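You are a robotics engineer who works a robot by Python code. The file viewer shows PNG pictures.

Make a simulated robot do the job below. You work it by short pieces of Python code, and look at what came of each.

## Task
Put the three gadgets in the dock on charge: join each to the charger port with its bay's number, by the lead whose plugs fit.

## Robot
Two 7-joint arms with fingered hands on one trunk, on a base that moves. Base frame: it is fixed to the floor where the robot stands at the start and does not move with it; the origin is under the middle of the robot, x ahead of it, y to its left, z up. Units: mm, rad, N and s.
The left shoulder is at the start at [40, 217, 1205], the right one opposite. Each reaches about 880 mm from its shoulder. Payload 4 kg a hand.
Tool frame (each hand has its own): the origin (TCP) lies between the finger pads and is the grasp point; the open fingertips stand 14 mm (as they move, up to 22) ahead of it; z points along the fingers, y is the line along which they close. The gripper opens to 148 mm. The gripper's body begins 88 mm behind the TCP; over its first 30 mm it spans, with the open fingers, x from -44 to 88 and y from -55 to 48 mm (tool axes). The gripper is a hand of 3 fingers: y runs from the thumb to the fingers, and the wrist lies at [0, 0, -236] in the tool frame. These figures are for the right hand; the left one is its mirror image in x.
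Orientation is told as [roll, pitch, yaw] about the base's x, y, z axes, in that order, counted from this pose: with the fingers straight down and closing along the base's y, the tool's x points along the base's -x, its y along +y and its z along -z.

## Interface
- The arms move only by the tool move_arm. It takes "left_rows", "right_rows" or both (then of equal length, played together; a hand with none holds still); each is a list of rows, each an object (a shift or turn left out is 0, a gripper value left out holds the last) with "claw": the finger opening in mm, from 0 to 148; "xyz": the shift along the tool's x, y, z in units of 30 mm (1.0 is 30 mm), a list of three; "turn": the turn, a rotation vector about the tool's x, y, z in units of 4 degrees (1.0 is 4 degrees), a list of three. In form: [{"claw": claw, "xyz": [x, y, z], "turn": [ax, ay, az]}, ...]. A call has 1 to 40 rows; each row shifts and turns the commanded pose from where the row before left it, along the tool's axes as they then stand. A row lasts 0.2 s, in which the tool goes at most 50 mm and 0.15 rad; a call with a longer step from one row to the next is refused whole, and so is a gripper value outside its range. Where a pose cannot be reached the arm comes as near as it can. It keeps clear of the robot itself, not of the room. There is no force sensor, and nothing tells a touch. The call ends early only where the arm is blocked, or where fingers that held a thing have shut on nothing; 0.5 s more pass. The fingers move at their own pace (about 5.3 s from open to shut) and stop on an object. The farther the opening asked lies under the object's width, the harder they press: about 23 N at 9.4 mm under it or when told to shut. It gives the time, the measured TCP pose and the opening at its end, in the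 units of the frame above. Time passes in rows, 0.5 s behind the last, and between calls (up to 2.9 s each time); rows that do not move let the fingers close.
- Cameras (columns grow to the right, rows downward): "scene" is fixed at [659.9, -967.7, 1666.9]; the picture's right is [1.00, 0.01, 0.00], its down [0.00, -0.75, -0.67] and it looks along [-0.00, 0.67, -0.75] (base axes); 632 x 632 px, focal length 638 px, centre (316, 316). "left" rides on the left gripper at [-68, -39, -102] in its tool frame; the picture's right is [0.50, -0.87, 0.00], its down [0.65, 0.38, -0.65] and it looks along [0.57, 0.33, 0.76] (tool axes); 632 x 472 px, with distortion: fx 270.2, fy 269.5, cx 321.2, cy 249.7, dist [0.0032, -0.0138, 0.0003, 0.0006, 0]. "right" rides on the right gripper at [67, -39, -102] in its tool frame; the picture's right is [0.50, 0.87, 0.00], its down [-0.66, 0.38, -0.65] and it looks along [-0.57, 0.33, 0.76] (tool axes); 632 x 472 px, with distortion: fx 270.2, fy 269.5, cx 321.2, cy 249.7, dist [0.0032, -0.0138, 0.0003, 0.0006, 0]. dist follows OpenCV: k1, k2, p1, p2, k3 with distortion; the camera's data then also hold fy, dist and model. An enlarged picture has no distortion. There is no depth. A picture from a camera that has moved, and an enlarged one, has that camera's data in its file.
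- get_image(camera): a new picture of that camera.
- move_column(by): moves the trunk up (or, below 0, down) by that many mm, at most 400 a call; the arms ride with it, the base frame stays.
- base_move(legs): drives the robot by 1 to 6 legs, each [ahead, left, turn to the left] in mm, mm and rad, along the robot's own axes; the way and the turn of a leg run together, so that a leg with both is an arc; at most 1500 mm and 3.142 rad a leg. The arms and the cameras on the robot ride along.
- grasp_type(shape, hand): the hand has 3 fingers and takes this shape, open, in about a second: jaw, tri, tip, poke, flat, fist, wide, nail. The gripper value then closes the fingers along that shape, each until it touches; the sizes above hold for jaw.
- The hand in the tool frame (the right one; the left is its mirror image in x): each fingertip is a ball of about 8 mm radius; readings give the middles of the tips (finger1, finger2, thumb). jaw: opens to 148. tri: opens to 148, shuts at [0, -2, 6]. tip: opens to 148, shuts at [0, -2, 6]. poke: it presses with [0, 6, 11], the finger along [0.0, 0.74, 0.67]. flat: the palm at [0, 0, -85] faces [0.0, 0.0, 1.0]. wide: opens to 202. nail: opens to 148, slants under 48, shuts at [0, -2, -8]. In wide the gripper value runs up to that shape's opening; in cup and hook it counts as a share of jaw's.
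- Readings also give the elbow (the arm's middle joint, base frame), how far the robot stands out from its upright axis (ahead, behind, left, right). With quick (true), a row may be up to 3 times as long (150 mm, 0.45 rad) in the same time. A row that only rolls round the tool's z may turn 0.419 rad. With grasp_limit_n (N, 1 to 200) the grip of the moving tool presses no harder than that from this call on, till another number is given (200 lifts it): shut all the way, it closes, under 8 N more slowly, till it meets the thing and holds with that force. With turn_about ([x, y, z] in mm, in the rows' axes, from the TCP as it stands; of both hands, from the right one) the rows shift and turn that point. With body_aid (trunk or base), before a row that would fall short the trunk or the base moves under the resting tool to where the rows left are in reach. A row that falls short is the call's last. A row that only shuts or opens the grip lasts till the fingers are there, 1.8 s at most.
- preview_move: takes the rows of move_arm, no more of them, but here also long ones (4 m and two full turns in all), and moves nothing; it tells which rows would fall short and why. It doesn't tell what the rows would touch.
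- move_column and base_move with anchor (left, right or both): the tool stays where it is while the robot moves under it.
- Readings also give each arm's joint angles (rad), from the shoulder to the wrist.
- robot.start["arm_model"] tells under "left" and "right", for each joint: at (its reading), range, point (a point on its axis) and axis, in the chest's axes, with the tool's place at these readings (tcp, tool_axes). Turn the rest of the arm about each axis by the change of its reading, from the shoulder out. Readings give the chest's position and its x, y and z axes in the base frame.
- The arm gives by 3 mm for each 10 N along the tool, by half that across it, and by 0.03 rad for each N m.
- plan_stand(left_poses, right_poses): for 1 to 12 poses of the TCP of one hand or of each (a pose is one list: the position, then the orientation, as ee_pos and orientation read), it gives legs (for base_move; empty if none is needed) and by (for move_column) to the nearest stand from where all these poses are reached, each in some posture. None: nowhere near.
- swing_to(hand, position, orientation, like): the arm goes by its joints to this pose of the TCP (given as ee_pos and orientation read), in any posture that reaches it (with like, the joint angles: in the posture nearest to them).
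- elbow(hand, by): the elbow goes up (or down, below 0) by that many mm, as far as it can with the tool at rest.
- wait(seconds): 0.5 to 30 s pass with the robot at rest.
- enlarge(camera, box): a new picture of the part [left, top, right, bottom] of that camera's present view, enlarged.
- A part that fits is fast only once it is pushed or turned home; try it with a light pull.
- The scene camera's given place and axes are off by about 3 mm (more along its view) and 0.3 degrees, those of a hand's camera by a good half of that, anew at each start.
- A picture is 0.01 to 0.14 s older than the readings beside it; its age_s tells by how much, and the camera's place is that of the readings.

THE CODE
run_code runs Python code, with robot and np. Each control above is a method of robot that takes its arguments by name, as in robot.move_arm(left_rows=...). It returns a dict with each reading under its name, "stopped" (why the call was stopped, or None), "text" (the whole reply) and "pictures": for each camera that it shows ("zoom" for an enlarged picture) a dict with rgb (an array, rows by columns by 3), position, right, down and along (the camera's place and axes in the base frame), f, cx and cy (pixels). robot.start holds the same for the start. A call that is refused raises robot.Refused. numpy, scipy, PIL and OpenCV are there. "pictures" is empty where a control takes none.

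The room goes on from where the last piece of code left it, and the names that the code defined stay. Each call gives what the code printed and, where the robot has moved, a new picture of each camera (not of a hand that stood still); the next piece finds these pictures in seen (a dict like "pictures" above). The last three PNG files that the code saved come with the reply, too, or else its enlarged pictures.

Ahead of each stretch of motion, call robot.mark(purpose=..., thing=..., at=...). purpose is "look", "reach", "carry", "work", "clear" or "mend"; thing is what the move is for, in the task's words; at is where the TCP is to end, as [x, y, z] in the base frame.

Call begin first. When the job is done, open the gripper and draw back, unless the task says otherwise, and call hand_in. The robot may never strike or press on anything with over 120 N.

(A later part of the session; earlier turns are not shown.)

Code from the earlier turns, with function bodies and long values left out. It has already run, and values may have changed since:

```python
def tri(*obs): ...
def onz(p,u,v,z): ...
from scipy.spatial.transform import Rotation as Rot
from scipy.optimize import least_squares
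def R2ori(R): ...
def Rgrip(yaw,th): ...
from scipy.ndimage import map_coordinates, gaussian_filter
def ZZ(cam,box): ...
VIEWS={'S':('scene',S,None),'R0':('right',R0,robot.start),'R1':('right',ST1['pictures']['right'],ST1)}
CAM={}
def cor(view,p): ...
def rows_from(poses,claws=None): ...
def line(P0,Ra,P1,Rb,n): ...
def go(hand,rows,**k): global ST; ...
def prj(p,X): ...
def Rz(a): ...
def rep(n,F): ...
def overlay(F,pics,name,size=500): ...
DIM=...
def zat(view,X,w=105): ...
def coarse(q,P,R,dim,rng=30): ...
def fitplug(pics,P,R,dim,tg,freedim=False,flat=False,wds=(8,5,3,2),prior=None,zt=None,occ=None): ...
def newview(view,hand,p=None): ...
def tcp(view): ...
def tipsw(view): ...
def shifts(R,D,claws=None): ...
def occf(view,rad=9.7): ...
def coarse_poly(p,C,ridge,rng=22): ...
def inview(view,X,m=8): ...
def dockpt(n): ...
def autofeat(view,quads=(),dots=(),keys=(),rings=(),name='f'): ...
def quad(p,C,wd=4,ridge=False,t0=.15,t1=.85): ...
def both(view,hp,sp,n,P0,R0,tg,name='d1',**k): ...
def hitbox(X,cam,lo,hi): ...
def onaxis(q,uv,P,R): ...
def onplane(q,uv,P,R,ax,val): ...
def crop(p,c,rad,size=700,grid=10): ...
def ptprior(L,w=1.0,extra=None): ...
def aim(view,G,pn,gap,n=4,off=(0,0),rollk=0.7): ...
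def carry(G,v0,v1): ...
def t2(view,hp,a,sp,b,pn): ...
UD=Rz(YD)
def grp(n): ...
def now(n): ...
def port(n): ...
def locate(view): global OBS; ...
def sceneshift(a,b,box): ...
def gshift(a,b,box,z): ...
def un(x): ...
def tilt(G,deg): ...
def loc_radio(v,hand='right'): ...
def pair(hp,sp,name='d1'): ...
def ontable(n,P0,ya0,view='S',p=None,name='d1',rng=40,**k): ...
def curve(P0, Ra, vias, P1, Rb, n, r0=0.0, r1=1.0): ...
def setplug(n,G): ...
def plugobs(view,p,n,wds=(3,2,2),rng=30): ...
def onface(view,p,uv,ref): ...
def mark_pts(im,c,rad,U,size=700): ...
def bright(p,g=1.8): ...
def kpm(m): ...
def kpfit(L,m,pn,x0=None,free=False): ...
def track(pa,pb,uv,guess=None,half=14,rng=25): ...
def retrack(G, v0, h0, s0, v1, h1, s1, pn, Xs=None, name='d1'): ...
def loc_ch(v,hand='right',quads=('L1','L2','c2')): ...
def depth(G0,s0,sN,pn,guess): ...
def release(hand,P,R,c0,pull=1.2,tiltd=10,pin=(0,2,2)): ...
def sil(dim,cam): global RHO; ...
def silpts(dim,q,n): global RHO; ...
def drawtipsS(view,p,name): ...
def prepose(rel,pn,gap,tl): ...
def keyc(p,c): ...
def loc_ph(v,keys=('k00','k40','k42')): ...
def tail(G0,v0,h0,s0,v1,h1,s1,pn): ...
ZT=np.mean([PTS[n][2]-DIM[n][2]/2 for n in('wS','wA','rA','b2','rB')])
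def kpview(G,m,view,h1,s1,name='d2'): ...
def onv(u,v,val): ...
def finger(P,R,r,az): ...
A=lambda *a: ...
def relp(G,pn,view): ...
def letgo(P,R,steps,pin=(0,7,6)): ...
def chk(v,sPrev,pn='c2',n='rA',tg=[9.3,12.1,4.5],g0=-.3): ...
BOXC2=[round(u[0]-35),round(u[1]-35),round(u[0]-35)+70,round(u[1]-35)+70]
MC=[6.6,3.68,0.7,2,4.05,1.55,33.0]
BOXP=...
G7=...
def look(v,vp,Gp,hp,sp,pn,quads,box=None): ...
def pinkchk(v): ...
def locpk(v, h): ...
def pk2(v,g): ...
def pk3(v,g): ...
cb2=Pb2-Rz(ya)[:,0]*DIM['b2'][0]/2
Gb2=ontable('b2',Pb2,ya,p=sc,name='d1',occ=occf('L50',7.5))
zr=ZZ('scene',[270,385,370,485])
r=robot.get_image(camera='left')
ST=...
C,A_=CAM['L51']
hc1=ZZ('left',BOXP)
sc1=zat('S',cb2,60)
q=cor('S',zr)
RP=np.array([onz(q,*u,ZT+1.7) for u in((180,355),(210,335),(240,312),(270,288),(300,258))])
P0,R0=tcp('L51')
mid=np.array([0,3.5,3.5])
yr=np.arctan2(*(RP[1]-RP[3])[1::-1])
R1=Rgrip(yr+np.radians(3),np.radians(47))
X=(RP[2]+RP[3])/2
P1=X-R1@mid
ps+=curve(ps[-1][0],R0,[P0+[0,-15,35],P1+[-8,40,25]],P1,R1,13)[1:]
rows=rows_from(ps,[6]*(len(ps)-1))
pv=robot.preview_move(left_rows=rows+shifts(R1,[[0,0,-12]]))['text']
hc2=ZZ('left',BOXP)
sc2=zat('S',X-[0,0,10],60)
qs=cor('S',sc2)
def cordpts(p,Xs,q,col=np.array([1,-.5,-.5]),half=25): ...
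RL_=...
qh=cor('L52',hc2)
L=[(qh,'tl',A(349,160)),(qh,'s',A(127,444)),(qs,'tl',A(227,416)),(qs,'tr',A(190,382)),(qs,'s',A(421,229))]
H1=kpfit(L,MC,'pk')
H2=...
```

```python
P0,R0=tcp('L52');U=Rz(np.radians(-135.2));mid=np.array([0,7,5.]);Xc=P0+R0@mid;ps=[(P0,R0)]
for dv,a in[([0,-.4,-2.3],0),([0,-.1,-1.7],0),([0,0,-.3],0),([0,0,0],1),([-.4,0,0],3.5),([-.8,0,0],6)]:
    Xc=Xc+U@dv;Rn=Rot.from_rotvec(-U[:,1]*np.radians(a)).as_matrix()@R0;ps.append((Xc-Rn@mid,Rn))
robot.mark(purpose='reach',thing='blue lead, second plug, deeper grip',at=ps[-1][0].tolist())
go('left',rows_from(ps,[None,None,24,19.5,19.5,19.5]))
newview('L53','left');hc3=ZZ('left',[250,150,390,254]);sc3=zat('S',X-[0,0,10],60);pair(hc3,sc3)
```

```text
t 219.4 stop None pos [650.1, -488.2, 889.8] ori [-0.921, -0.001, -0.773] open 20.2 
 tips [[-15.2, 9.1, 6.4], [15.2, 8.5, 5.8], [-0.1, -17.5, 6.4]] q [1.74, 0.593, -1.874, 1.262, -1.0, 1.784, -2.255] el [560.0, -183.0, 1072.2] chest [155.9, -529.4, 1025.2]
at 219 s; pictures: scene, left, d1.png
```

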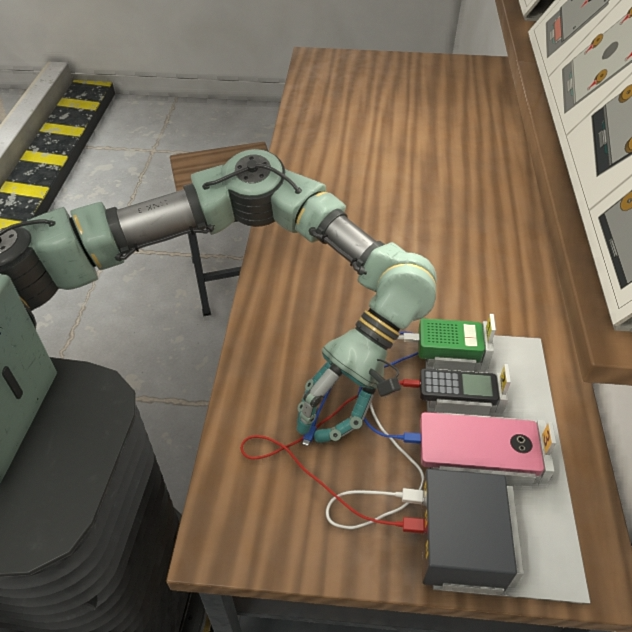

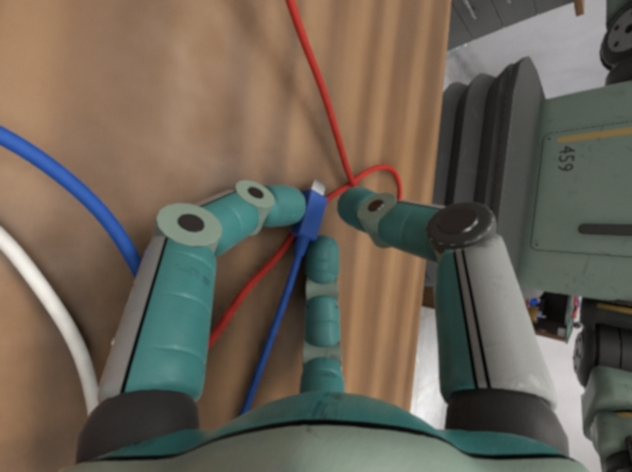

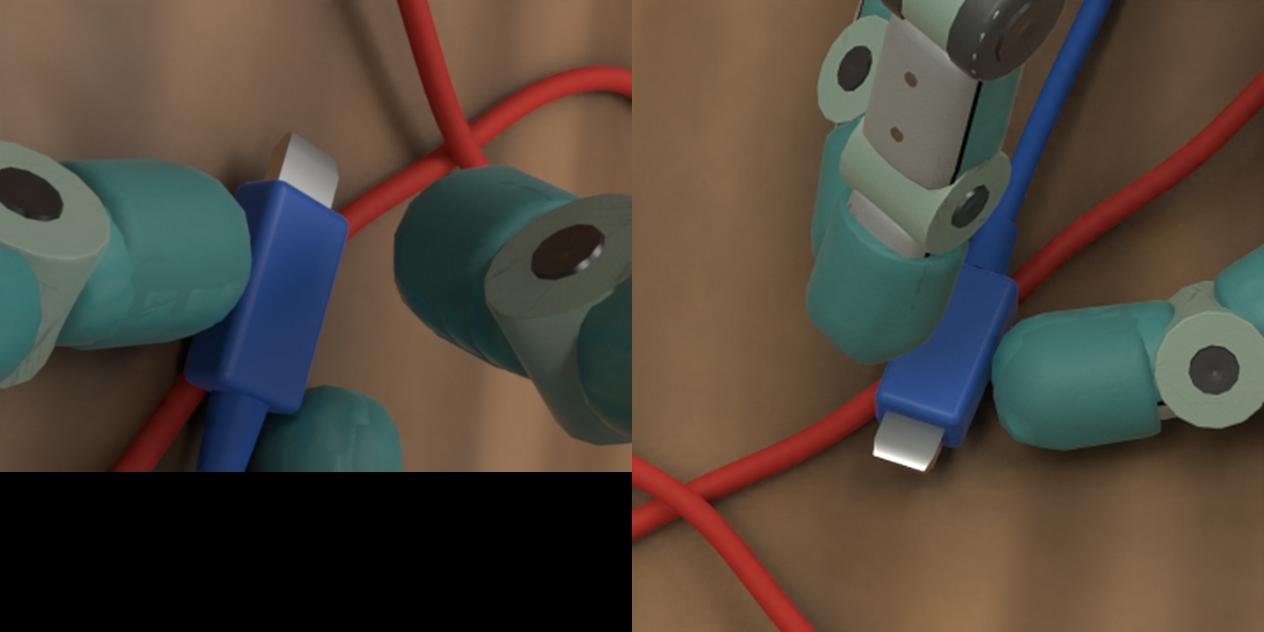

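```python
newview('L53','left');hc3=ZZ('left',[245,155,395,267]);sc3=zat('S',X-[0,0,10],60);pair(hc3,sc3,'d2')
print(cordpts(sc3,RL_,cor('S',sc3)));print(cordpts(hc3,RL_,cor('L53',hc3),half=35))
H3=both('L53',hc3,sc3,'b2',np.array([644,-505,878.]),Rz(np.radians(-108)),[6.6,8.1,3.1],name='d1',rng=50)
print(((tipsw('L53')-H3['P'])@H3['R']).round(1),tipsw('L53')[:,2]-ZT,((RL_-H3['P'])@H3['R']).round(1))
```

```text
[(np.float64(0.8), np.float64(27.0)), (np.float64(0.0), np.float64(27.5)), (np.float64(-1.0), np.float64(27.5)), (np.float64(-9.2), np.float64(12.0)), None, None, (np.float64(5.8), np.float64(27.0)), (np.float64(7.5), np.float64(26.5)), (np.float64(11.0), np.float64(26.5))]
[(np.float64(-1.2), np.float64(25.0)), (np.float64(-2.8), np.float64(26.0)), None, None, None, None, (np.float64(1.0), np.float64(31.5)), (np.float64(3.2), np.float64(32.0)), None]
tri [ 645.24 -507.46  879.  ] [0.26, 0.26]
b2 [ 645.6  -507.27  879.62] rpy [   0.88   -0.77 -107.78] dim [23.83 12.4   7.73] bottom 875.59 rms 0.37 [35, 20] sd [0.11 0.06 0.21 0.35 0.53 0.16]
[[-12.5  13.   -0.3]
 [-26.1 -14.1   1.1]
 [ -4.5  -7.4  21.1]] [ 8.56  9.37 29.74] [[ 10.5 -21.4  -7. ]
 [  5.3 -16.1  -7. ]
 [  1.5 -12.7  -7. ]
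 [ -5.5  -8.   -7. ]
 [-13.2  -3.5  -6.9]
 [-21.3   0.9  -6.9]
 [-30.9   4.9  -6.8]
 [-37.2   7.7  -6.8]
 [-45.5  12.3  -6.7]]
at 219 s; pictures: d2.png, d1.png
```

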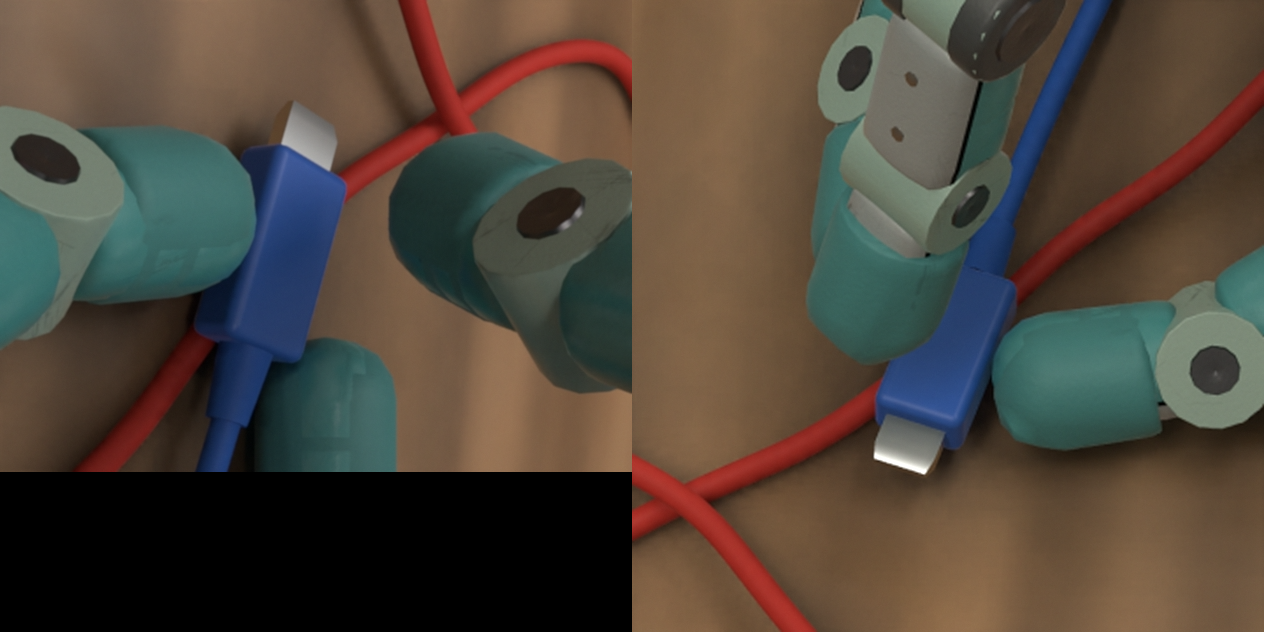

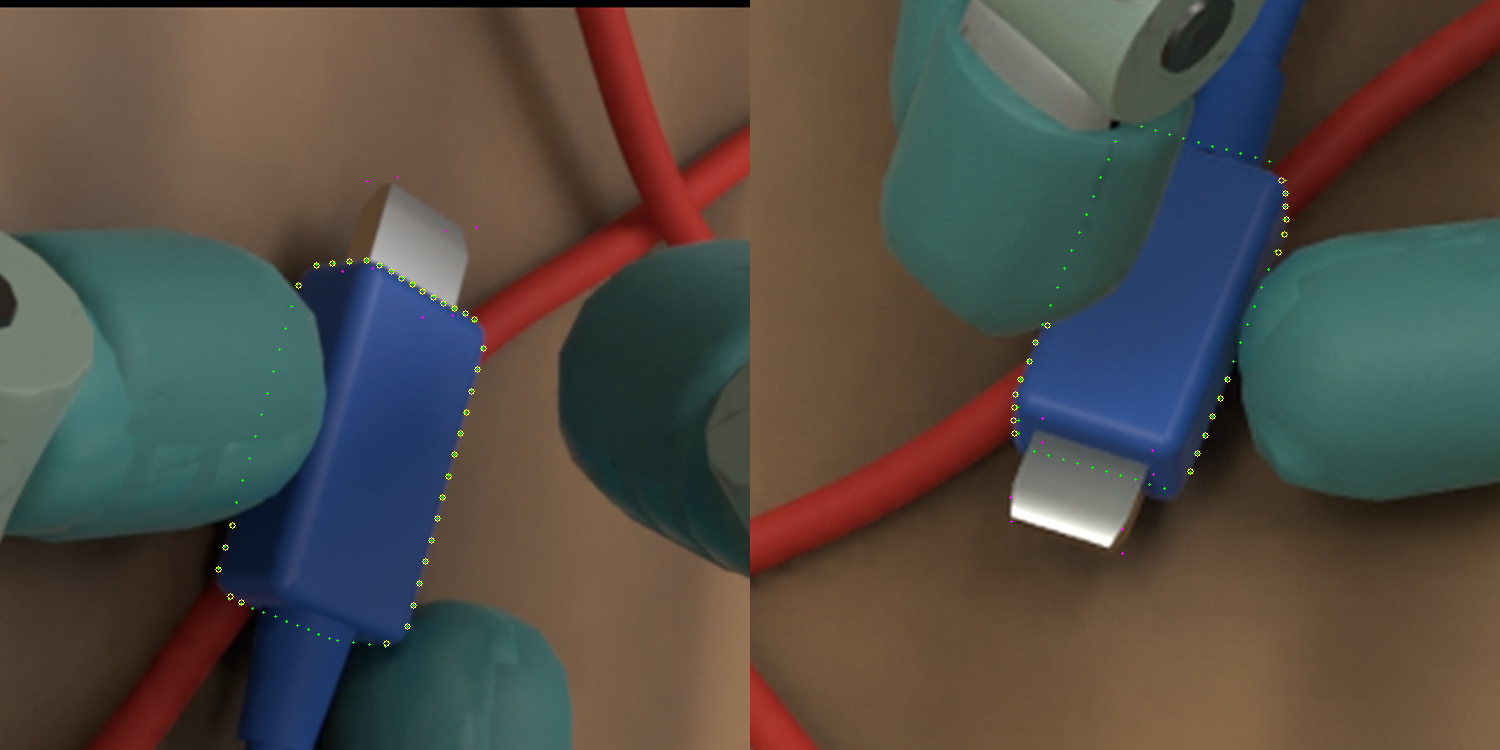

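```python
P0,R0=tcp('L53');mid=np.array([0,8.8,6.1]);Xc=P0+R0@mid+H3['R']@[.6,.5,0]+[0,0,.6];R1=Rz(np.radians(27.5))@R0
ps=[(P_-R_@mid,R_) for P_,R_ in line(P0+R0@mid,R0,Xc,R1,5)]
go('left',rows_from(ps))
newview('L54','left');hc4=ZZ('left',[245,155,395,267]);sc4=zat('S',X-[0,0,10],60);pair(hc4,sc4,'d2')
```

```text
t 221.1 stop None pos [650.0, -489.7, 890.3] ori [-0.924, -0.001, -0.293] open 20.2 
 tips [[-14.6, 8.8, 7.1], [15.2, 8.5, 5.8], [-0.1, -17.5, 6.4]] q [1.759, 0.845, -1.84, 1.679, -0.892, 1.136, -1.574] el [516.0, -102.0, 1066.5] chest [156.2, -528.3, 1026.3]
at 221 s; pictures: scene, left, d2.png
```

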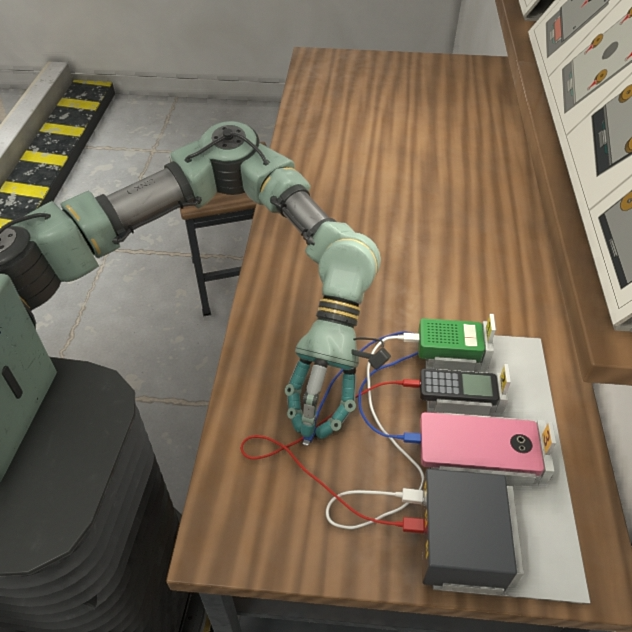

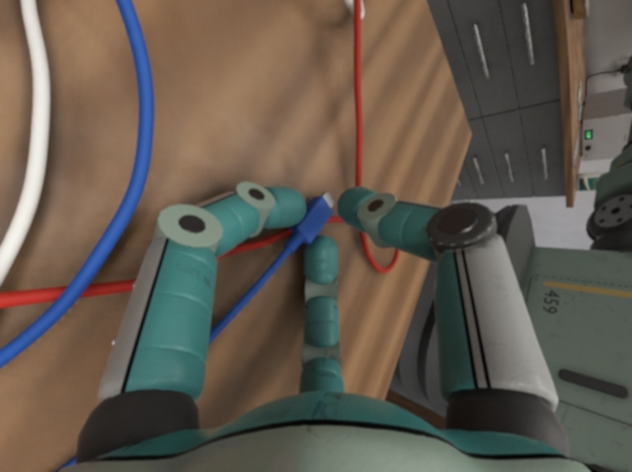

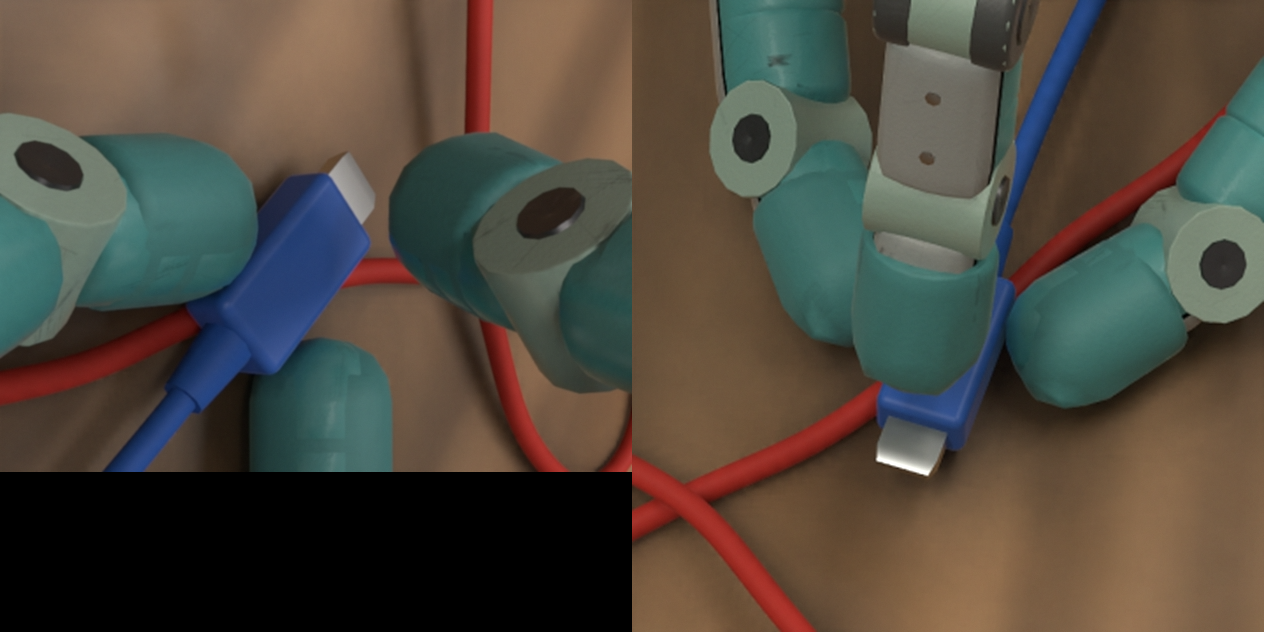

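```python
newview('L54','left');hc4=ZZ('left',[245,155,395,267]);sc4=zat('S',X-[0,0,10],60)
print(cordpts(hc4,RL_,cor('L54',hc4),half=35))
qh,qs=cor('L54',hc4),cor('S',sc4)
L=[(qh,'tl',A(349,152.5)),(qh,'tr',A(374.5,194)),(qh,'s',A(184,397)),(qs,'tl',A(297,475)),(qs,'tr',A(246,461))]
H4=kpfit(L,MC,'pk');H4['dim']=np.array(DIM['b2']);print(H4['P'],((tipsw('L54')-H4['P'])@H4['R']).round(1))
H5=fitplug([qh,qs],H4['P'],H4['R'],DIM['b2'],[6.6,8.1,3.1],wds=(6,4,3,2,2),occ=occf('L54',7.5),prior=ptprior([(q,kpm(MC)[k],u) for q,k,u in L]));rep('b2',H5);overlay(H5,[qh,qs],'d1',750)
print(((tipsw('L54')-H5['P'])@H5['R']).round(1),tipsw('L54')[:,2]-ZT)
```

```text
[(np.float64(-7.5), np.float64(5.5)), (np.float64(0.5), np.float64(24.5)), (np.float64(-6.5), np.float64(13.5)), None, None, None, (np.float64(7.0), np.float64(31.5)), (np.float64(10.0), np.float64(31.5)), (np.float64(18.2), np.float64(34.0))]
tip [-158.23  -11.38  -21.75] rpy [-20.04 -33.06 -79.66] res 9.1 
[ 642.82 -508.69  874.74] [[ -7.8  17.9  17.1]
 [-17.5 -10.2  14.8]
 [ 11.   -4.8  22.9]]
b2 [ 642.81 -508.69  874.73] rpy [-20.61 -33.14 -84.16] dim [23.83 12.4   7.73] bottom 864.35 rms 0.7 [3] sd [0.09 0.07 0.13 0.2  0.44 0.3 ]
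[[ -7.8  17.7  17.3]
 [-17.5 -10.4  14.8]
 [ 11.   -5.   22.9]] [ 8.03  9.01 29.43]
at 221 s; pictures: d1.png
```

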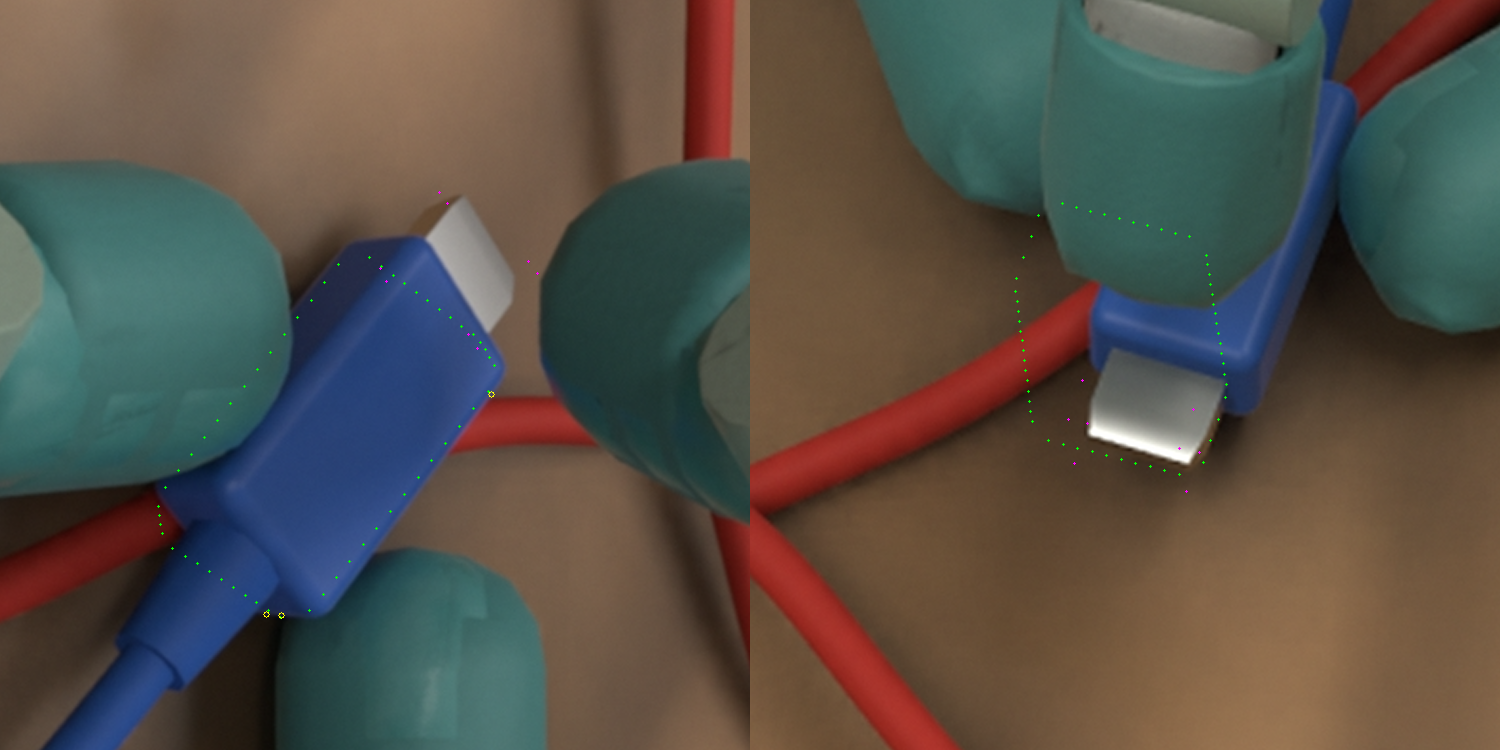

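```python
Pc=coarse(qh,H3['P'],Rz(np.radians(-106.5)),DIM['b2'],40)
H5=fitplug([qh],Pc,Rz(np.radians(-106.5)),DIM['b2'],[6.6,8.1,3.1],wds=(6,4,3,2,2),occ=occf('L54',7.5),prior=lambda P,R:np.r_[(P[2]-879)*2,R[2,:2]*20]);rep('b2',H5)
print(((tipsw('L54')-H5['P'])@H5['R']).round(1))
H6=both('L54',hc4,sc4,'b2',H5['P'],H5['R'],[6.6,8.1,3.1],name='d1',rng=10);print(((tipsw('L54')-H6['P'])@H6['R']).round(1))
```

```text
b2 [ 645.94 -507.14  878.73] rpy [  -1.34    0.87 -108.15] dim [23.83 12.4   7.73] bottom 875.05 rms 0.2 [36] sd [0.32 0.26 0.38 0.44 0.48 0.28]
[[-17.7  13.4   0.1]
 [-17.8 -16.5   0.4]
 [ -2.4  -1.3  21.4]]
tri [ 645.85 -506.4   879.6 ] [0.77, 0.77]
b2 [ 645.55 -507.44  878.27] rpy [  -0.25    0.1  -107.45] dim [23.83 12.4   7.73] bottom 874.42 rms 0.21 [36, 22] sd [0.06 0.06 0.12 0.26 0.35 0.13]
[[-17.9  13.9   0.6]
 [-18.4 -16.    1.4]
 [ -2.5  -0.6  21.9]]
at 221 s; pictures: d1.png
```

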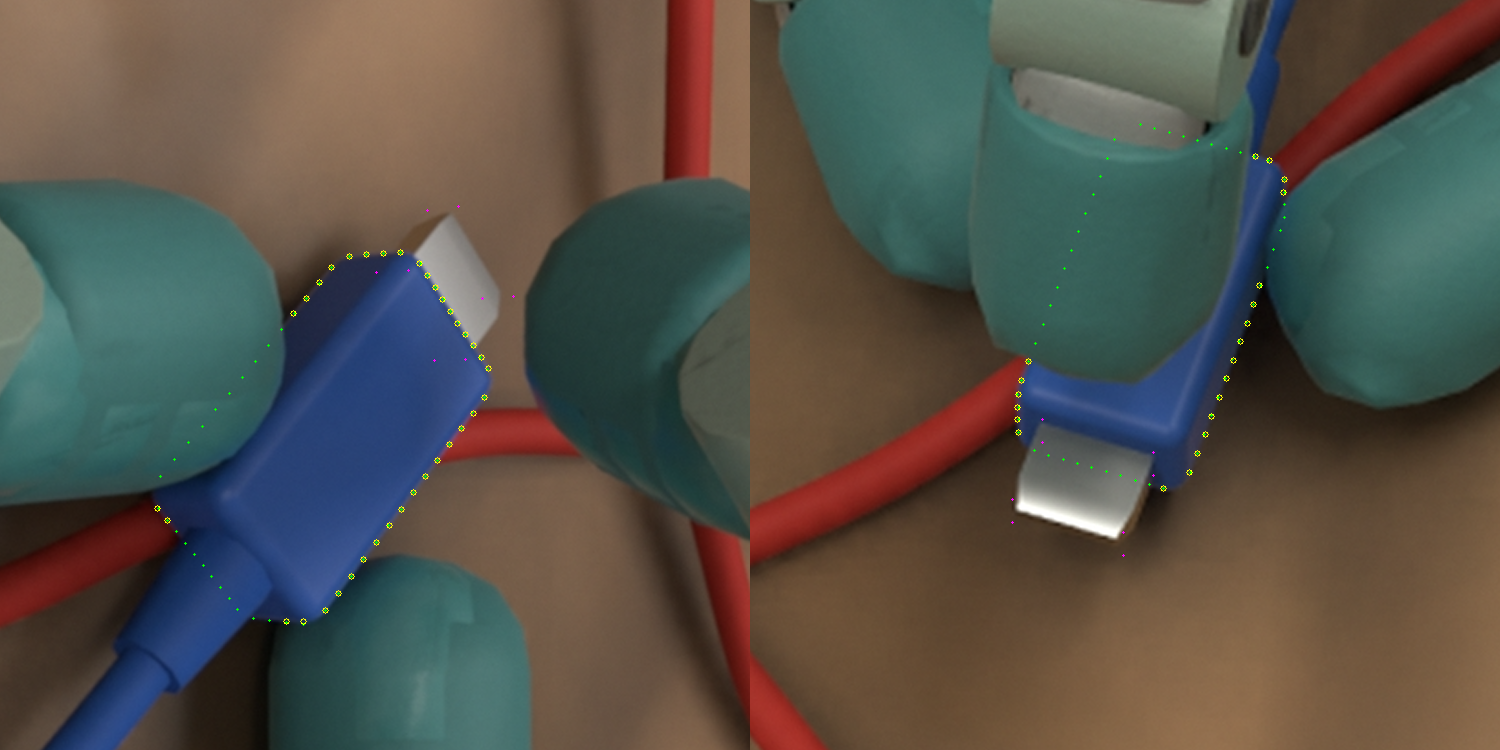

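```python
P,R=tcp('L54');U=Rz(np.radians(-107.6))
go('left',shifts(R,[U@v for v in([-.6,1.0,-.9],[0,0,-1.0],[0,0,-.7],[0,0,-.2])],[None,15.5,12.3,9]),grasp_limit_n=14)
newview('L55','left');hc5=ZZ('left',BOXP);sc5=zat('S',X-[0,0,10],60);pair(hc5,sc5,'d2')
Pc3=port('c3')+UD@[-31,0,4]
robot.mark(purpose='carry',thing='blue lead, second plug to charger port 3',at=Pc3.tolist())
go('left',shifts(R,[U@v for v in([0,0,3],[.5,0,6],[1.5,0,8])]))
newview('L56','left');hc6=ZZ('left',BOXP);sc6=zat('S',X-[0,0,10],60);pair(hc6,sc6,'d1')
```

```text
t 222.6 stop None pos [652.2, -490.0, 884.3] ori [-0.924, -0.001, -0.292] open 17.0 
 tips [[-11.7, 2.8, 2.5], [10.4, 1.4, 2.9], [0.1, -7.3, 1.0]] q [1.751, 0.843, -1.84, 1.672, -0.894, 1.133, -1.58] el [517.9, -104.5, 1064.5] chest [156.6, -528.3, 1026.3]
t 223.9 stop None pos [651.3, -491.7, 902.5] ori [-0.924, 0.001, -0.292] open 16.8 
 tips [[-11.7, 2.8, 2.5], [10.4, 1.4, 2.9], [0.1, -7.3, 1.0]] q [1.78, 0.84, -1.827, 1.674, -0.897, 1.157, -1.555] el [516.8, -103.3, 1074.1] chest [156.6, -528.3, 1026.3]
at 224 s; pictures: scene, left, d2.png, d1.png
```

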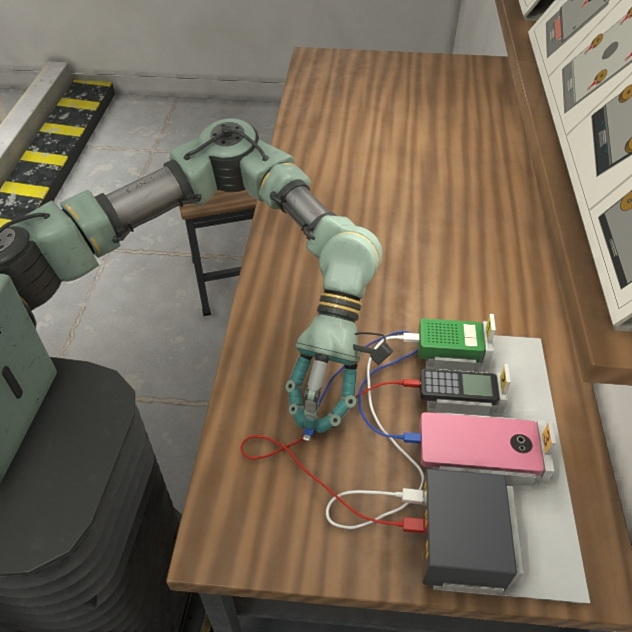

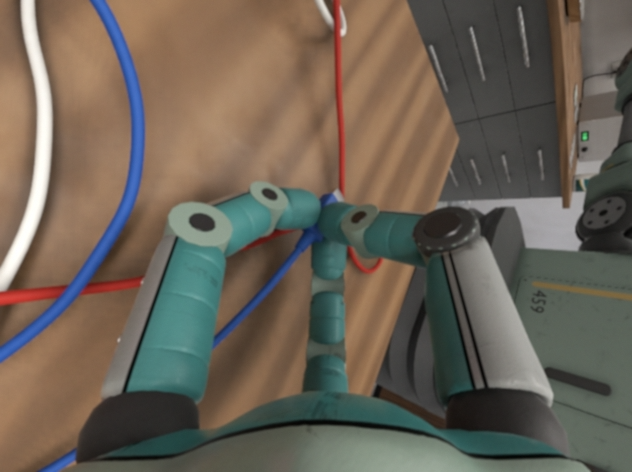

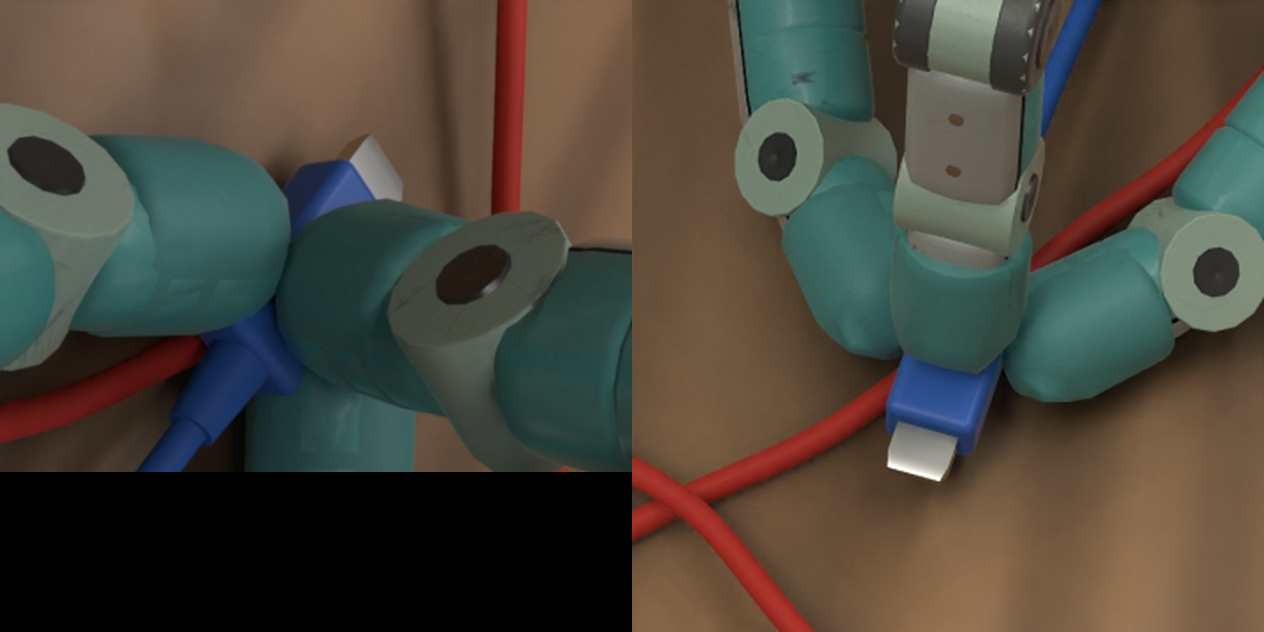

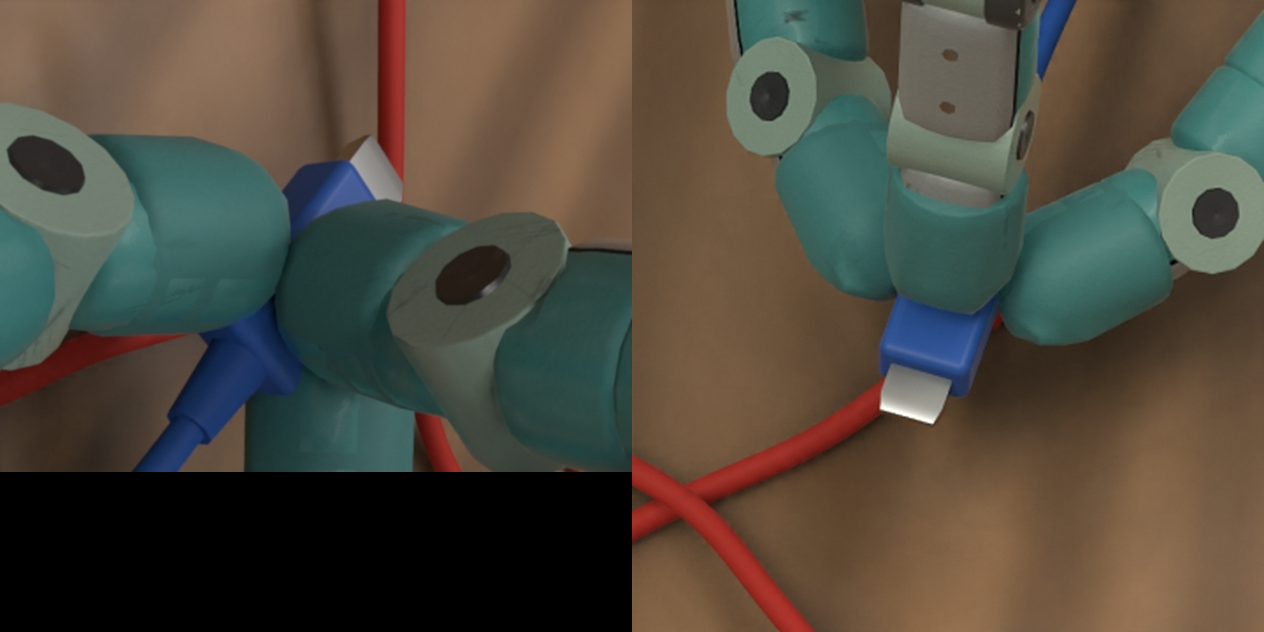

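```python
newview('L56','left');hc6=ZZ('left',BOXP);sc6=zat('S',X-[0,0,10],60);qh,qs=cor('L56',hc6),cor('S',sc6)
P0,R0=tcp('L56')
J,e=tri((qh,47,165),(qs,583,212));Jt=(J-P0)@R0;print('disc closed',Jt,e)
P4,R4=tcp('L54');J,e=tri((cor('L54',hc4),49,165),(cor('S',sc4),591,263));Jo=(J-P4)@R4;print('disc open20',Jo,e)
ax=np.array([-.5,-.866,0]);print('joint centres',Jt-8.5*ax,Jo-8.5*ax)
# plug in the hand: same as the first blue plug, fitted to this picture
Pp,Rp=carry(G7,'L42','L56');K=kpm(MC)
L=[(qh,'tl',A(369.5,135.5)),(qh,'tr',A(402.5,184)),(qh,'s',A(188,429)),(qs,'tl',A(302,422)),(qs,'tr',A(249,408))]
def un(x): return Pp+x[:3],Rp@Rot.from_rotvec(x[3:]/57.3).as_matrix()
s_=least_squares(lambda x:np.r_[np.concatenate([(prj(q_,un(x)[0]+un(x)[1]@K[k])[0]-u)*(1 if q_ is qh else .3) for q_,k,u in L]),x[:3]*1,x[3:]*.7],np.zeros(6))
H7=dict(G7);H7['P'],H7['R']=un(s_.x);print(s_.x,Rot.from_matrix(H7['R']).as_euler('xyz',degrees=True),((tipsw('L56')-H7['P'])@H7['R']).round(1))
dR=UD@H7['R'].T;R1=dR@R0;Pseat=port('c3')+dR@(P0-H7['P']);print('c2 from c3',(port('c2')-port('c3'))@UD,R2ori(R1))
for Jx in(Jt,Jo): print('joint centre rel. red axis',(Pseat+R1@(Jx-8.5*ax)-port('c2'))@UD,'disc',(Pseat+R1@Jx-port('c2'))@UD)
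P1=Pseat+UD@[-6.6-8,0,0]
for n in range(18,30):
    ps=curve(P0,R0,[P0+[-18,-55,48],np.array([625,-680,950.]),P1+UD@[-50,-8,14]],P1,R1,n,0,.93);rows=rows_from(ps)
    if max(np.linalg.norm(r['turn']) for r in rows)*np.radians(4)<.135: break
q=cor('S',VIEWS['S'][1]);RCd=np.array([onz(q,*u,z) for u,z in(((286,448),877),((308,472),882),((337,497),888),((356,513),893),((375,521),898),((395,524),902),((422,525),902.5))]);RCd=np.concatenate([np.linspace(RCd[i],RCd[i+1],10) for i in range(6)])
for (P_,R_) in ps[::2]+[ps[-1],(Pseat,R1)]:
    F=np.concatenate([finger(P_,R_,12,a_) for a_ in np.radians([150,30,-90])])
    print(P_.round(0),'red %.0f'%np.linalg.norm(F[:,None]-RCd[None],axis=2).min(),end=' | ')
print(n,robot.preview_move(left_rows=rows+shifts(R1,[UD@[22,0,-2]]))['text'])
print(ST['right_ee_pos'],ST['right_elbow'])
```

```text
disc closed [-31.47   5.1  -10.46] [0.35, 0.35]
disc open20 [-33.7   10.38  -8.85] [0.17, 0.17]
joint centres [-27.22  12.46 -10.46] [-29.45  17.74  -8.85]
[ 0.04 -0.9  -0.33 -0.86  2.53 -0.59] [  -1.77    0.95 -106.44] [[-19.3  11.1   1.8]
 [-18.2 -11.1   2. ]
 [-14.6  -1.   10.4]]
c2 from c3 [ 0.06 37.94 -0.2 ] [-0.94 -0.03  1.49]
joint centre rel. red axis [-35.39 -11.27   2.26] disc [-31.03  -7.23   8.34]
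joint centre rel. red axis [-37.2   -8.87  -2.88] disc [-32.83  -4.83   3.2 ]
[ 651. -492.  903.] red 42 | [ 647. -511.  915.] red 36 | [ 642. -541.  928.] red 40 | [ 642. -579.  937.] red 45 | [ 649. -618.  939.] red 48 | [ 666. -649.  935.] red 47 | [ 691. -668.  928.] red 39 | [ 717. -676.  919.] red 30 | [ 740. -678.  912.] red 21 | [ 755. -677.  908.] red 14 | [ 755. -677.  908.] red 14 | [ 770. -678.  908.] red 11 | 18 every row is in reach
left fingertips at the last pose, as now bent (base frame): [[779.0, -666.0, 900.0], [777.0, -689.0, 900.0], [782.0, -678.0, 909.0]]
[544.9, -1047.5, 999.5] [144.4, -1111.0, 1047.7]
at 224 s; pictures: scene, 788_zoom.png, 789_zoom.png
```

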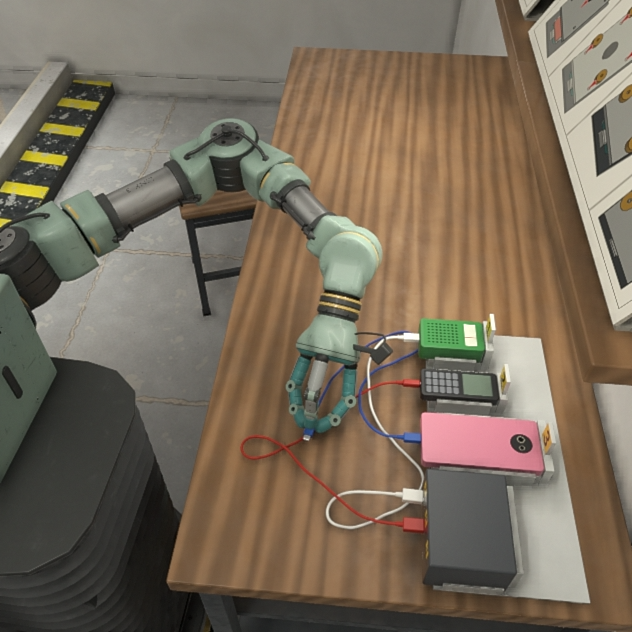

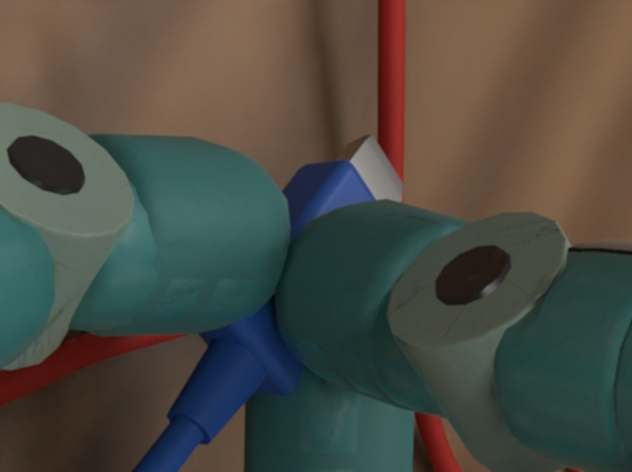

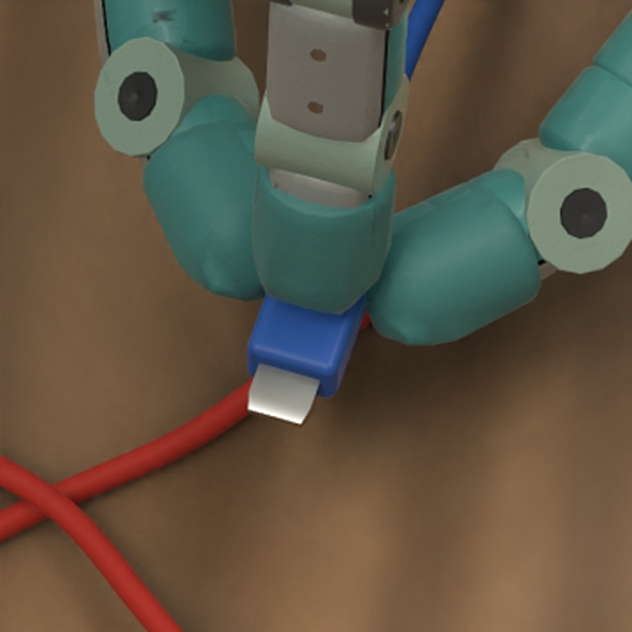

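```python
sC3=ZZ('scene',BOXC2);sRa=zat('S',port('ra')+UD@[-12,0,0],50);sPn=zat('S',port('pk')+UD@[-12,0,0],50);sPh2=zat('S',port('ph')+UD@[-12,0,0],50)
ps=curve(P0,R0,[P0+[-18,-55,48],np.array([625,-680,950.]),P1+UD@[-50,-8,14]],P1,R1,21,0,.93)
go('left',rows_from(ps))
newview('L57','left');autofeat('L57',quads=['L2','c3'],name='f');locate('L57')
hd0=ZZ('left',BOXP);sd0=zat('S',port('c3')+UD@[-20,0,0],60)
G=dict(H7);G['P'],G['R']=carry(H7,'L56','L57');relp(G,'c3','L57');kpview(G,MC,'L57',hd0,sd0);pair(hd0,sd0)
```

```text
t 229.2 stop None pos [756.0, -675.4, 905.3] ori [-0.933, -0.033, 1.484] open 16.3 
 tips [[-11.7, 2.8, 2.5], [10.4, 1.4, 2.9], [0.3, -6.0, 1.0]] q [1.969, -0.03, -1.998, 1.656, -2.62, 1.581, 1.433] el [555.2, -404.7, 1157.9] chest [157.6, -528.8, 1025.4]
locate L57 8 max 0.9 [ 0.62 -0.37  0.53  0.53  0.71  0.09]
tip [-6.75  1.84 -2.06] rpy [ 0.19  0.37 -0.04] pinch [[-19.3, 11.1, 1.8], [-18.2, -11.1, 2.0], [-15.4, -1.2, 9.4]]
at 229 s; pictures: scene, left, f.png, d2.png, d1.png
```

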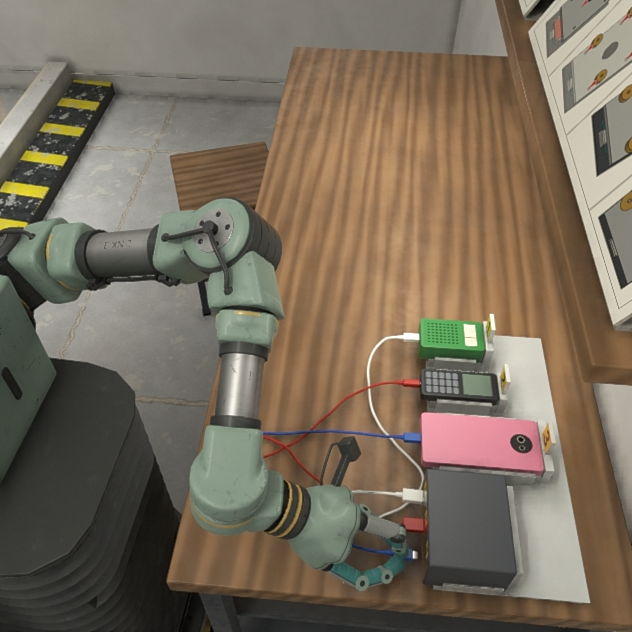

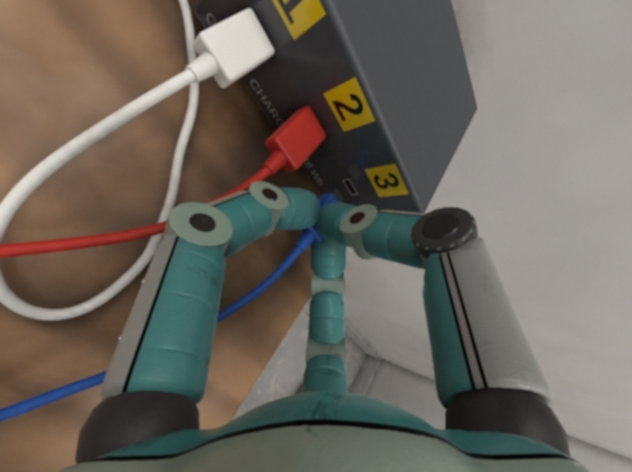

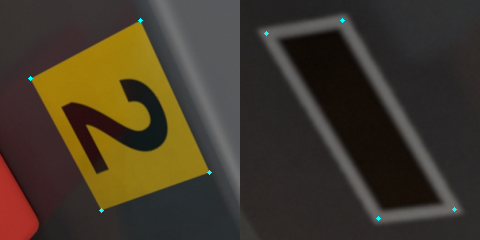

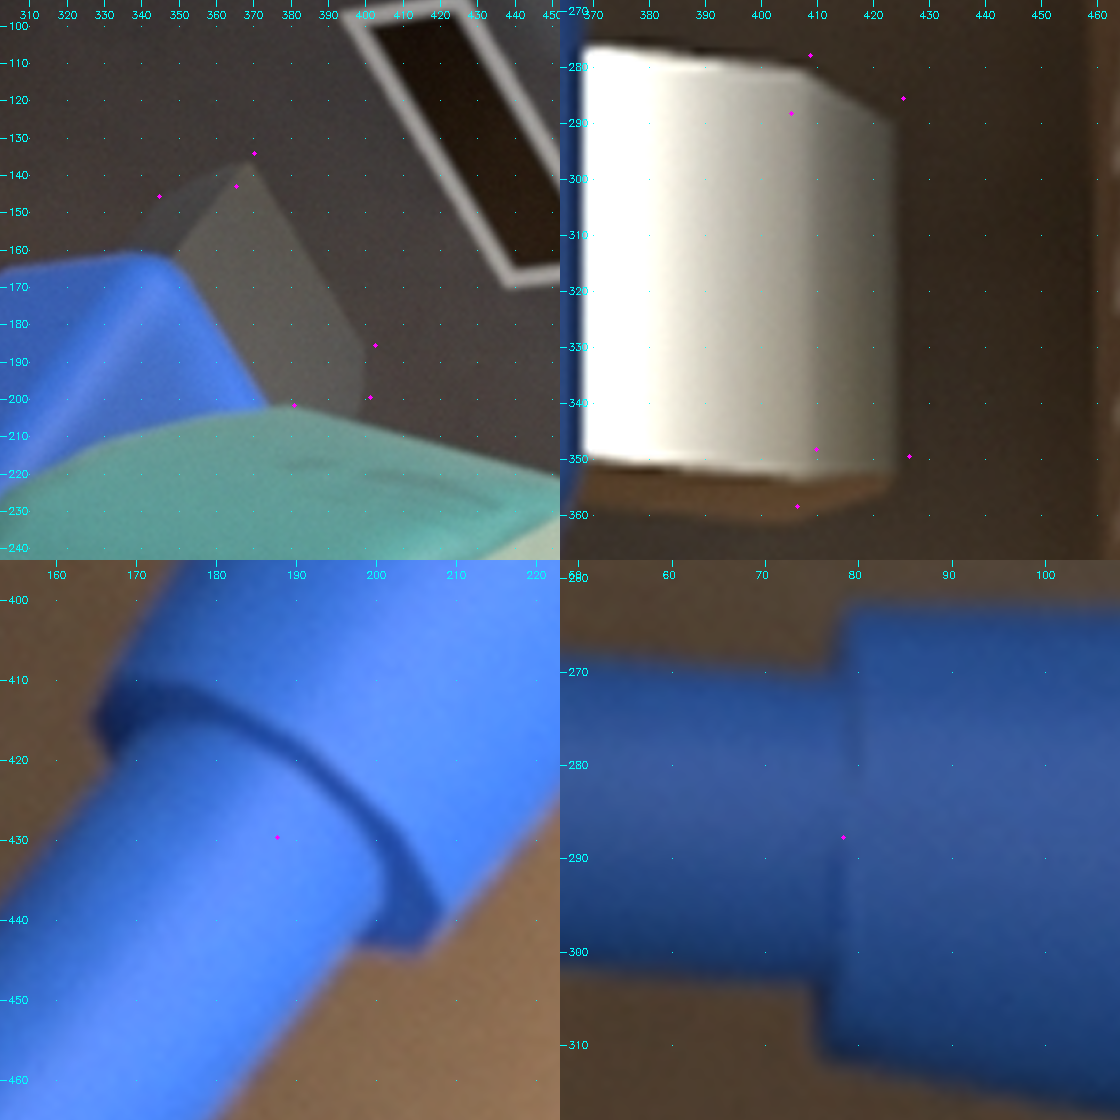

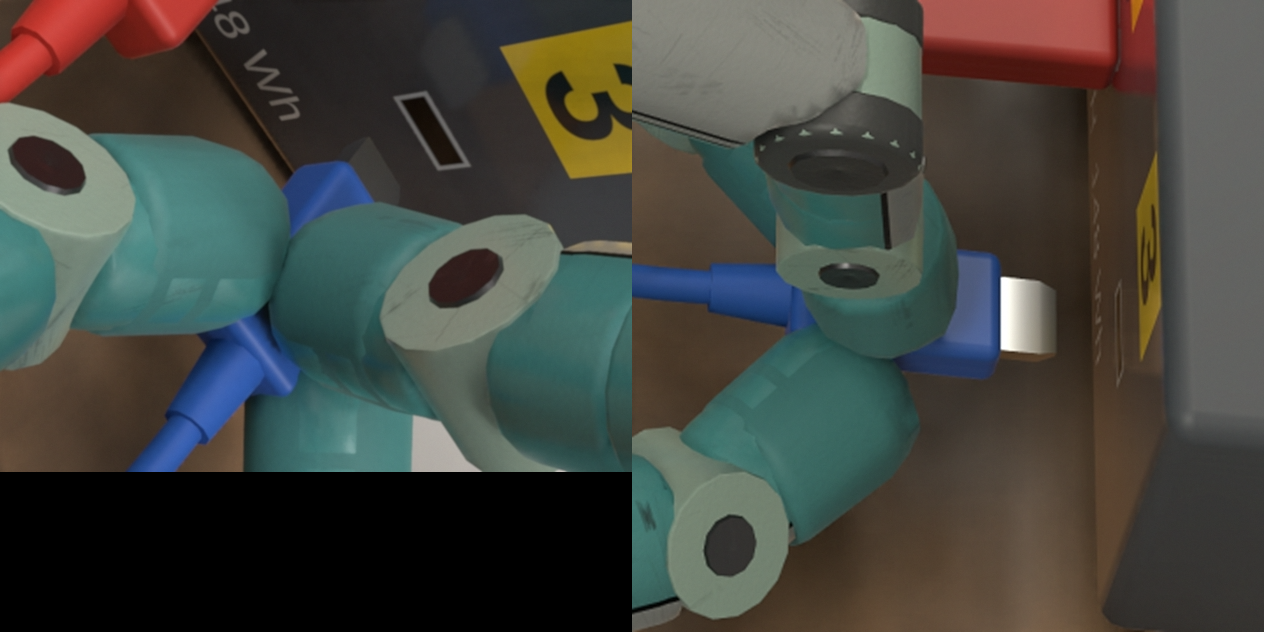

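```python
qh,qs=cor('L57',hd0),cor('S',sd0)
L=[(qh,'tl',A(369,136.3)),(qh,'tr',A(400,186)),(qh,'s',A(186,427)),(qs,'tl',A(423.8,290)),(qs,'cl',A(407.5,280.5)),(qs,'tr',A(424.7,352.5)),(qs,'crb',A(405.5,361.5)),(qs,'s',A(77,286.7))]
H8=kpfit(L,MC,'c3');H8['dim']=np.array(DIM['b2'])
H9=fitplug([qh,qs],H8['P'],H8['R'],DIM['b2'],[6.6,8.1,3.1],wds=(4,3,2,2),occ=occf('L57',7.5),prior=ptprior([(q_,kpm(MC)[k],u) for q_,k,u in L]));H9['m']=H8['m'];relp(H9,'c3','L57')
hchk=ZZ('left',BOXP);print(track(hd0,hchk,A(186,427),None,22),track(hd0,hchk,A(345,165),None,12))
if abs((H9['P']-G['P'])).max()<1.5:
    robot.mark(purpose='work',thing='blue lead, second plug into charger port 3',at=Pseat.tolist())
    go('left',aim('L57',H9,'c3',2.0,n=3))
    H10,hd1,sd1=look('L58','L57',H9,hd0,sd0,'c3',['L2','c3'])
```

```text
tip [-6.79  1.62 -2.49] rpy [-0.1   0.81 -0.66] res 1.5 
tip [-6.79  1.62 -2.49] rpy [ 0.07  0.8  -0.66] pinch [[-19.4, 11.0, 2.0], [-18.1, -11.1, 2.2], [-15.4, -1.2, 9.6]]
(array([185.98, 427.  ]), 1.0) (array([344.98, 164.99]), 1.0)
t 230.1 stop None pos [760.3, -677.2, 907.6] ori [-0.95, -0.037, 1.495] open 16.2 
 tips [[-11.7, 2.8, 2.5], [10.4, 1.4, 2.9], [0.3, -6.0, 1.0]] q [1.969, -0.044, -2.005, 1.634, -2.625, 1.587, 1.433] el [553.7, -407.2, 1157.8] chest [157.8, -528.7, 1025.4]
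locate L58 8 max 3.8 [ 0.46 -1.25 -0.28  1.21  0.62  0.05]
tip [-1.73  0.35  0.73] rpy [ 0.24 -0.11  0.05] pinch [[-19.4, 11.0, 2.0], [-18.1, -11.1, 2.2], [-15.4, -1.2, 9.6]]
1.0 [ 1.84 -0.75] | 0.98 [ 1.85 -0.59] | 0.99 [-0.16 -1.08] | 0.99 [ 2.1  -1.52] | 
tip [-1.57  0.51  0.7 ] rpy [0.24 0.18 0.28] res 0.8 
pinch [[-19.5, 10.9, 1.9], [-18.3, -11.2, 2.1], [-15.6, -1.3, 9.6]]
at 230 s; pictures: scene, left, f.png, d2.png, d1.png
```

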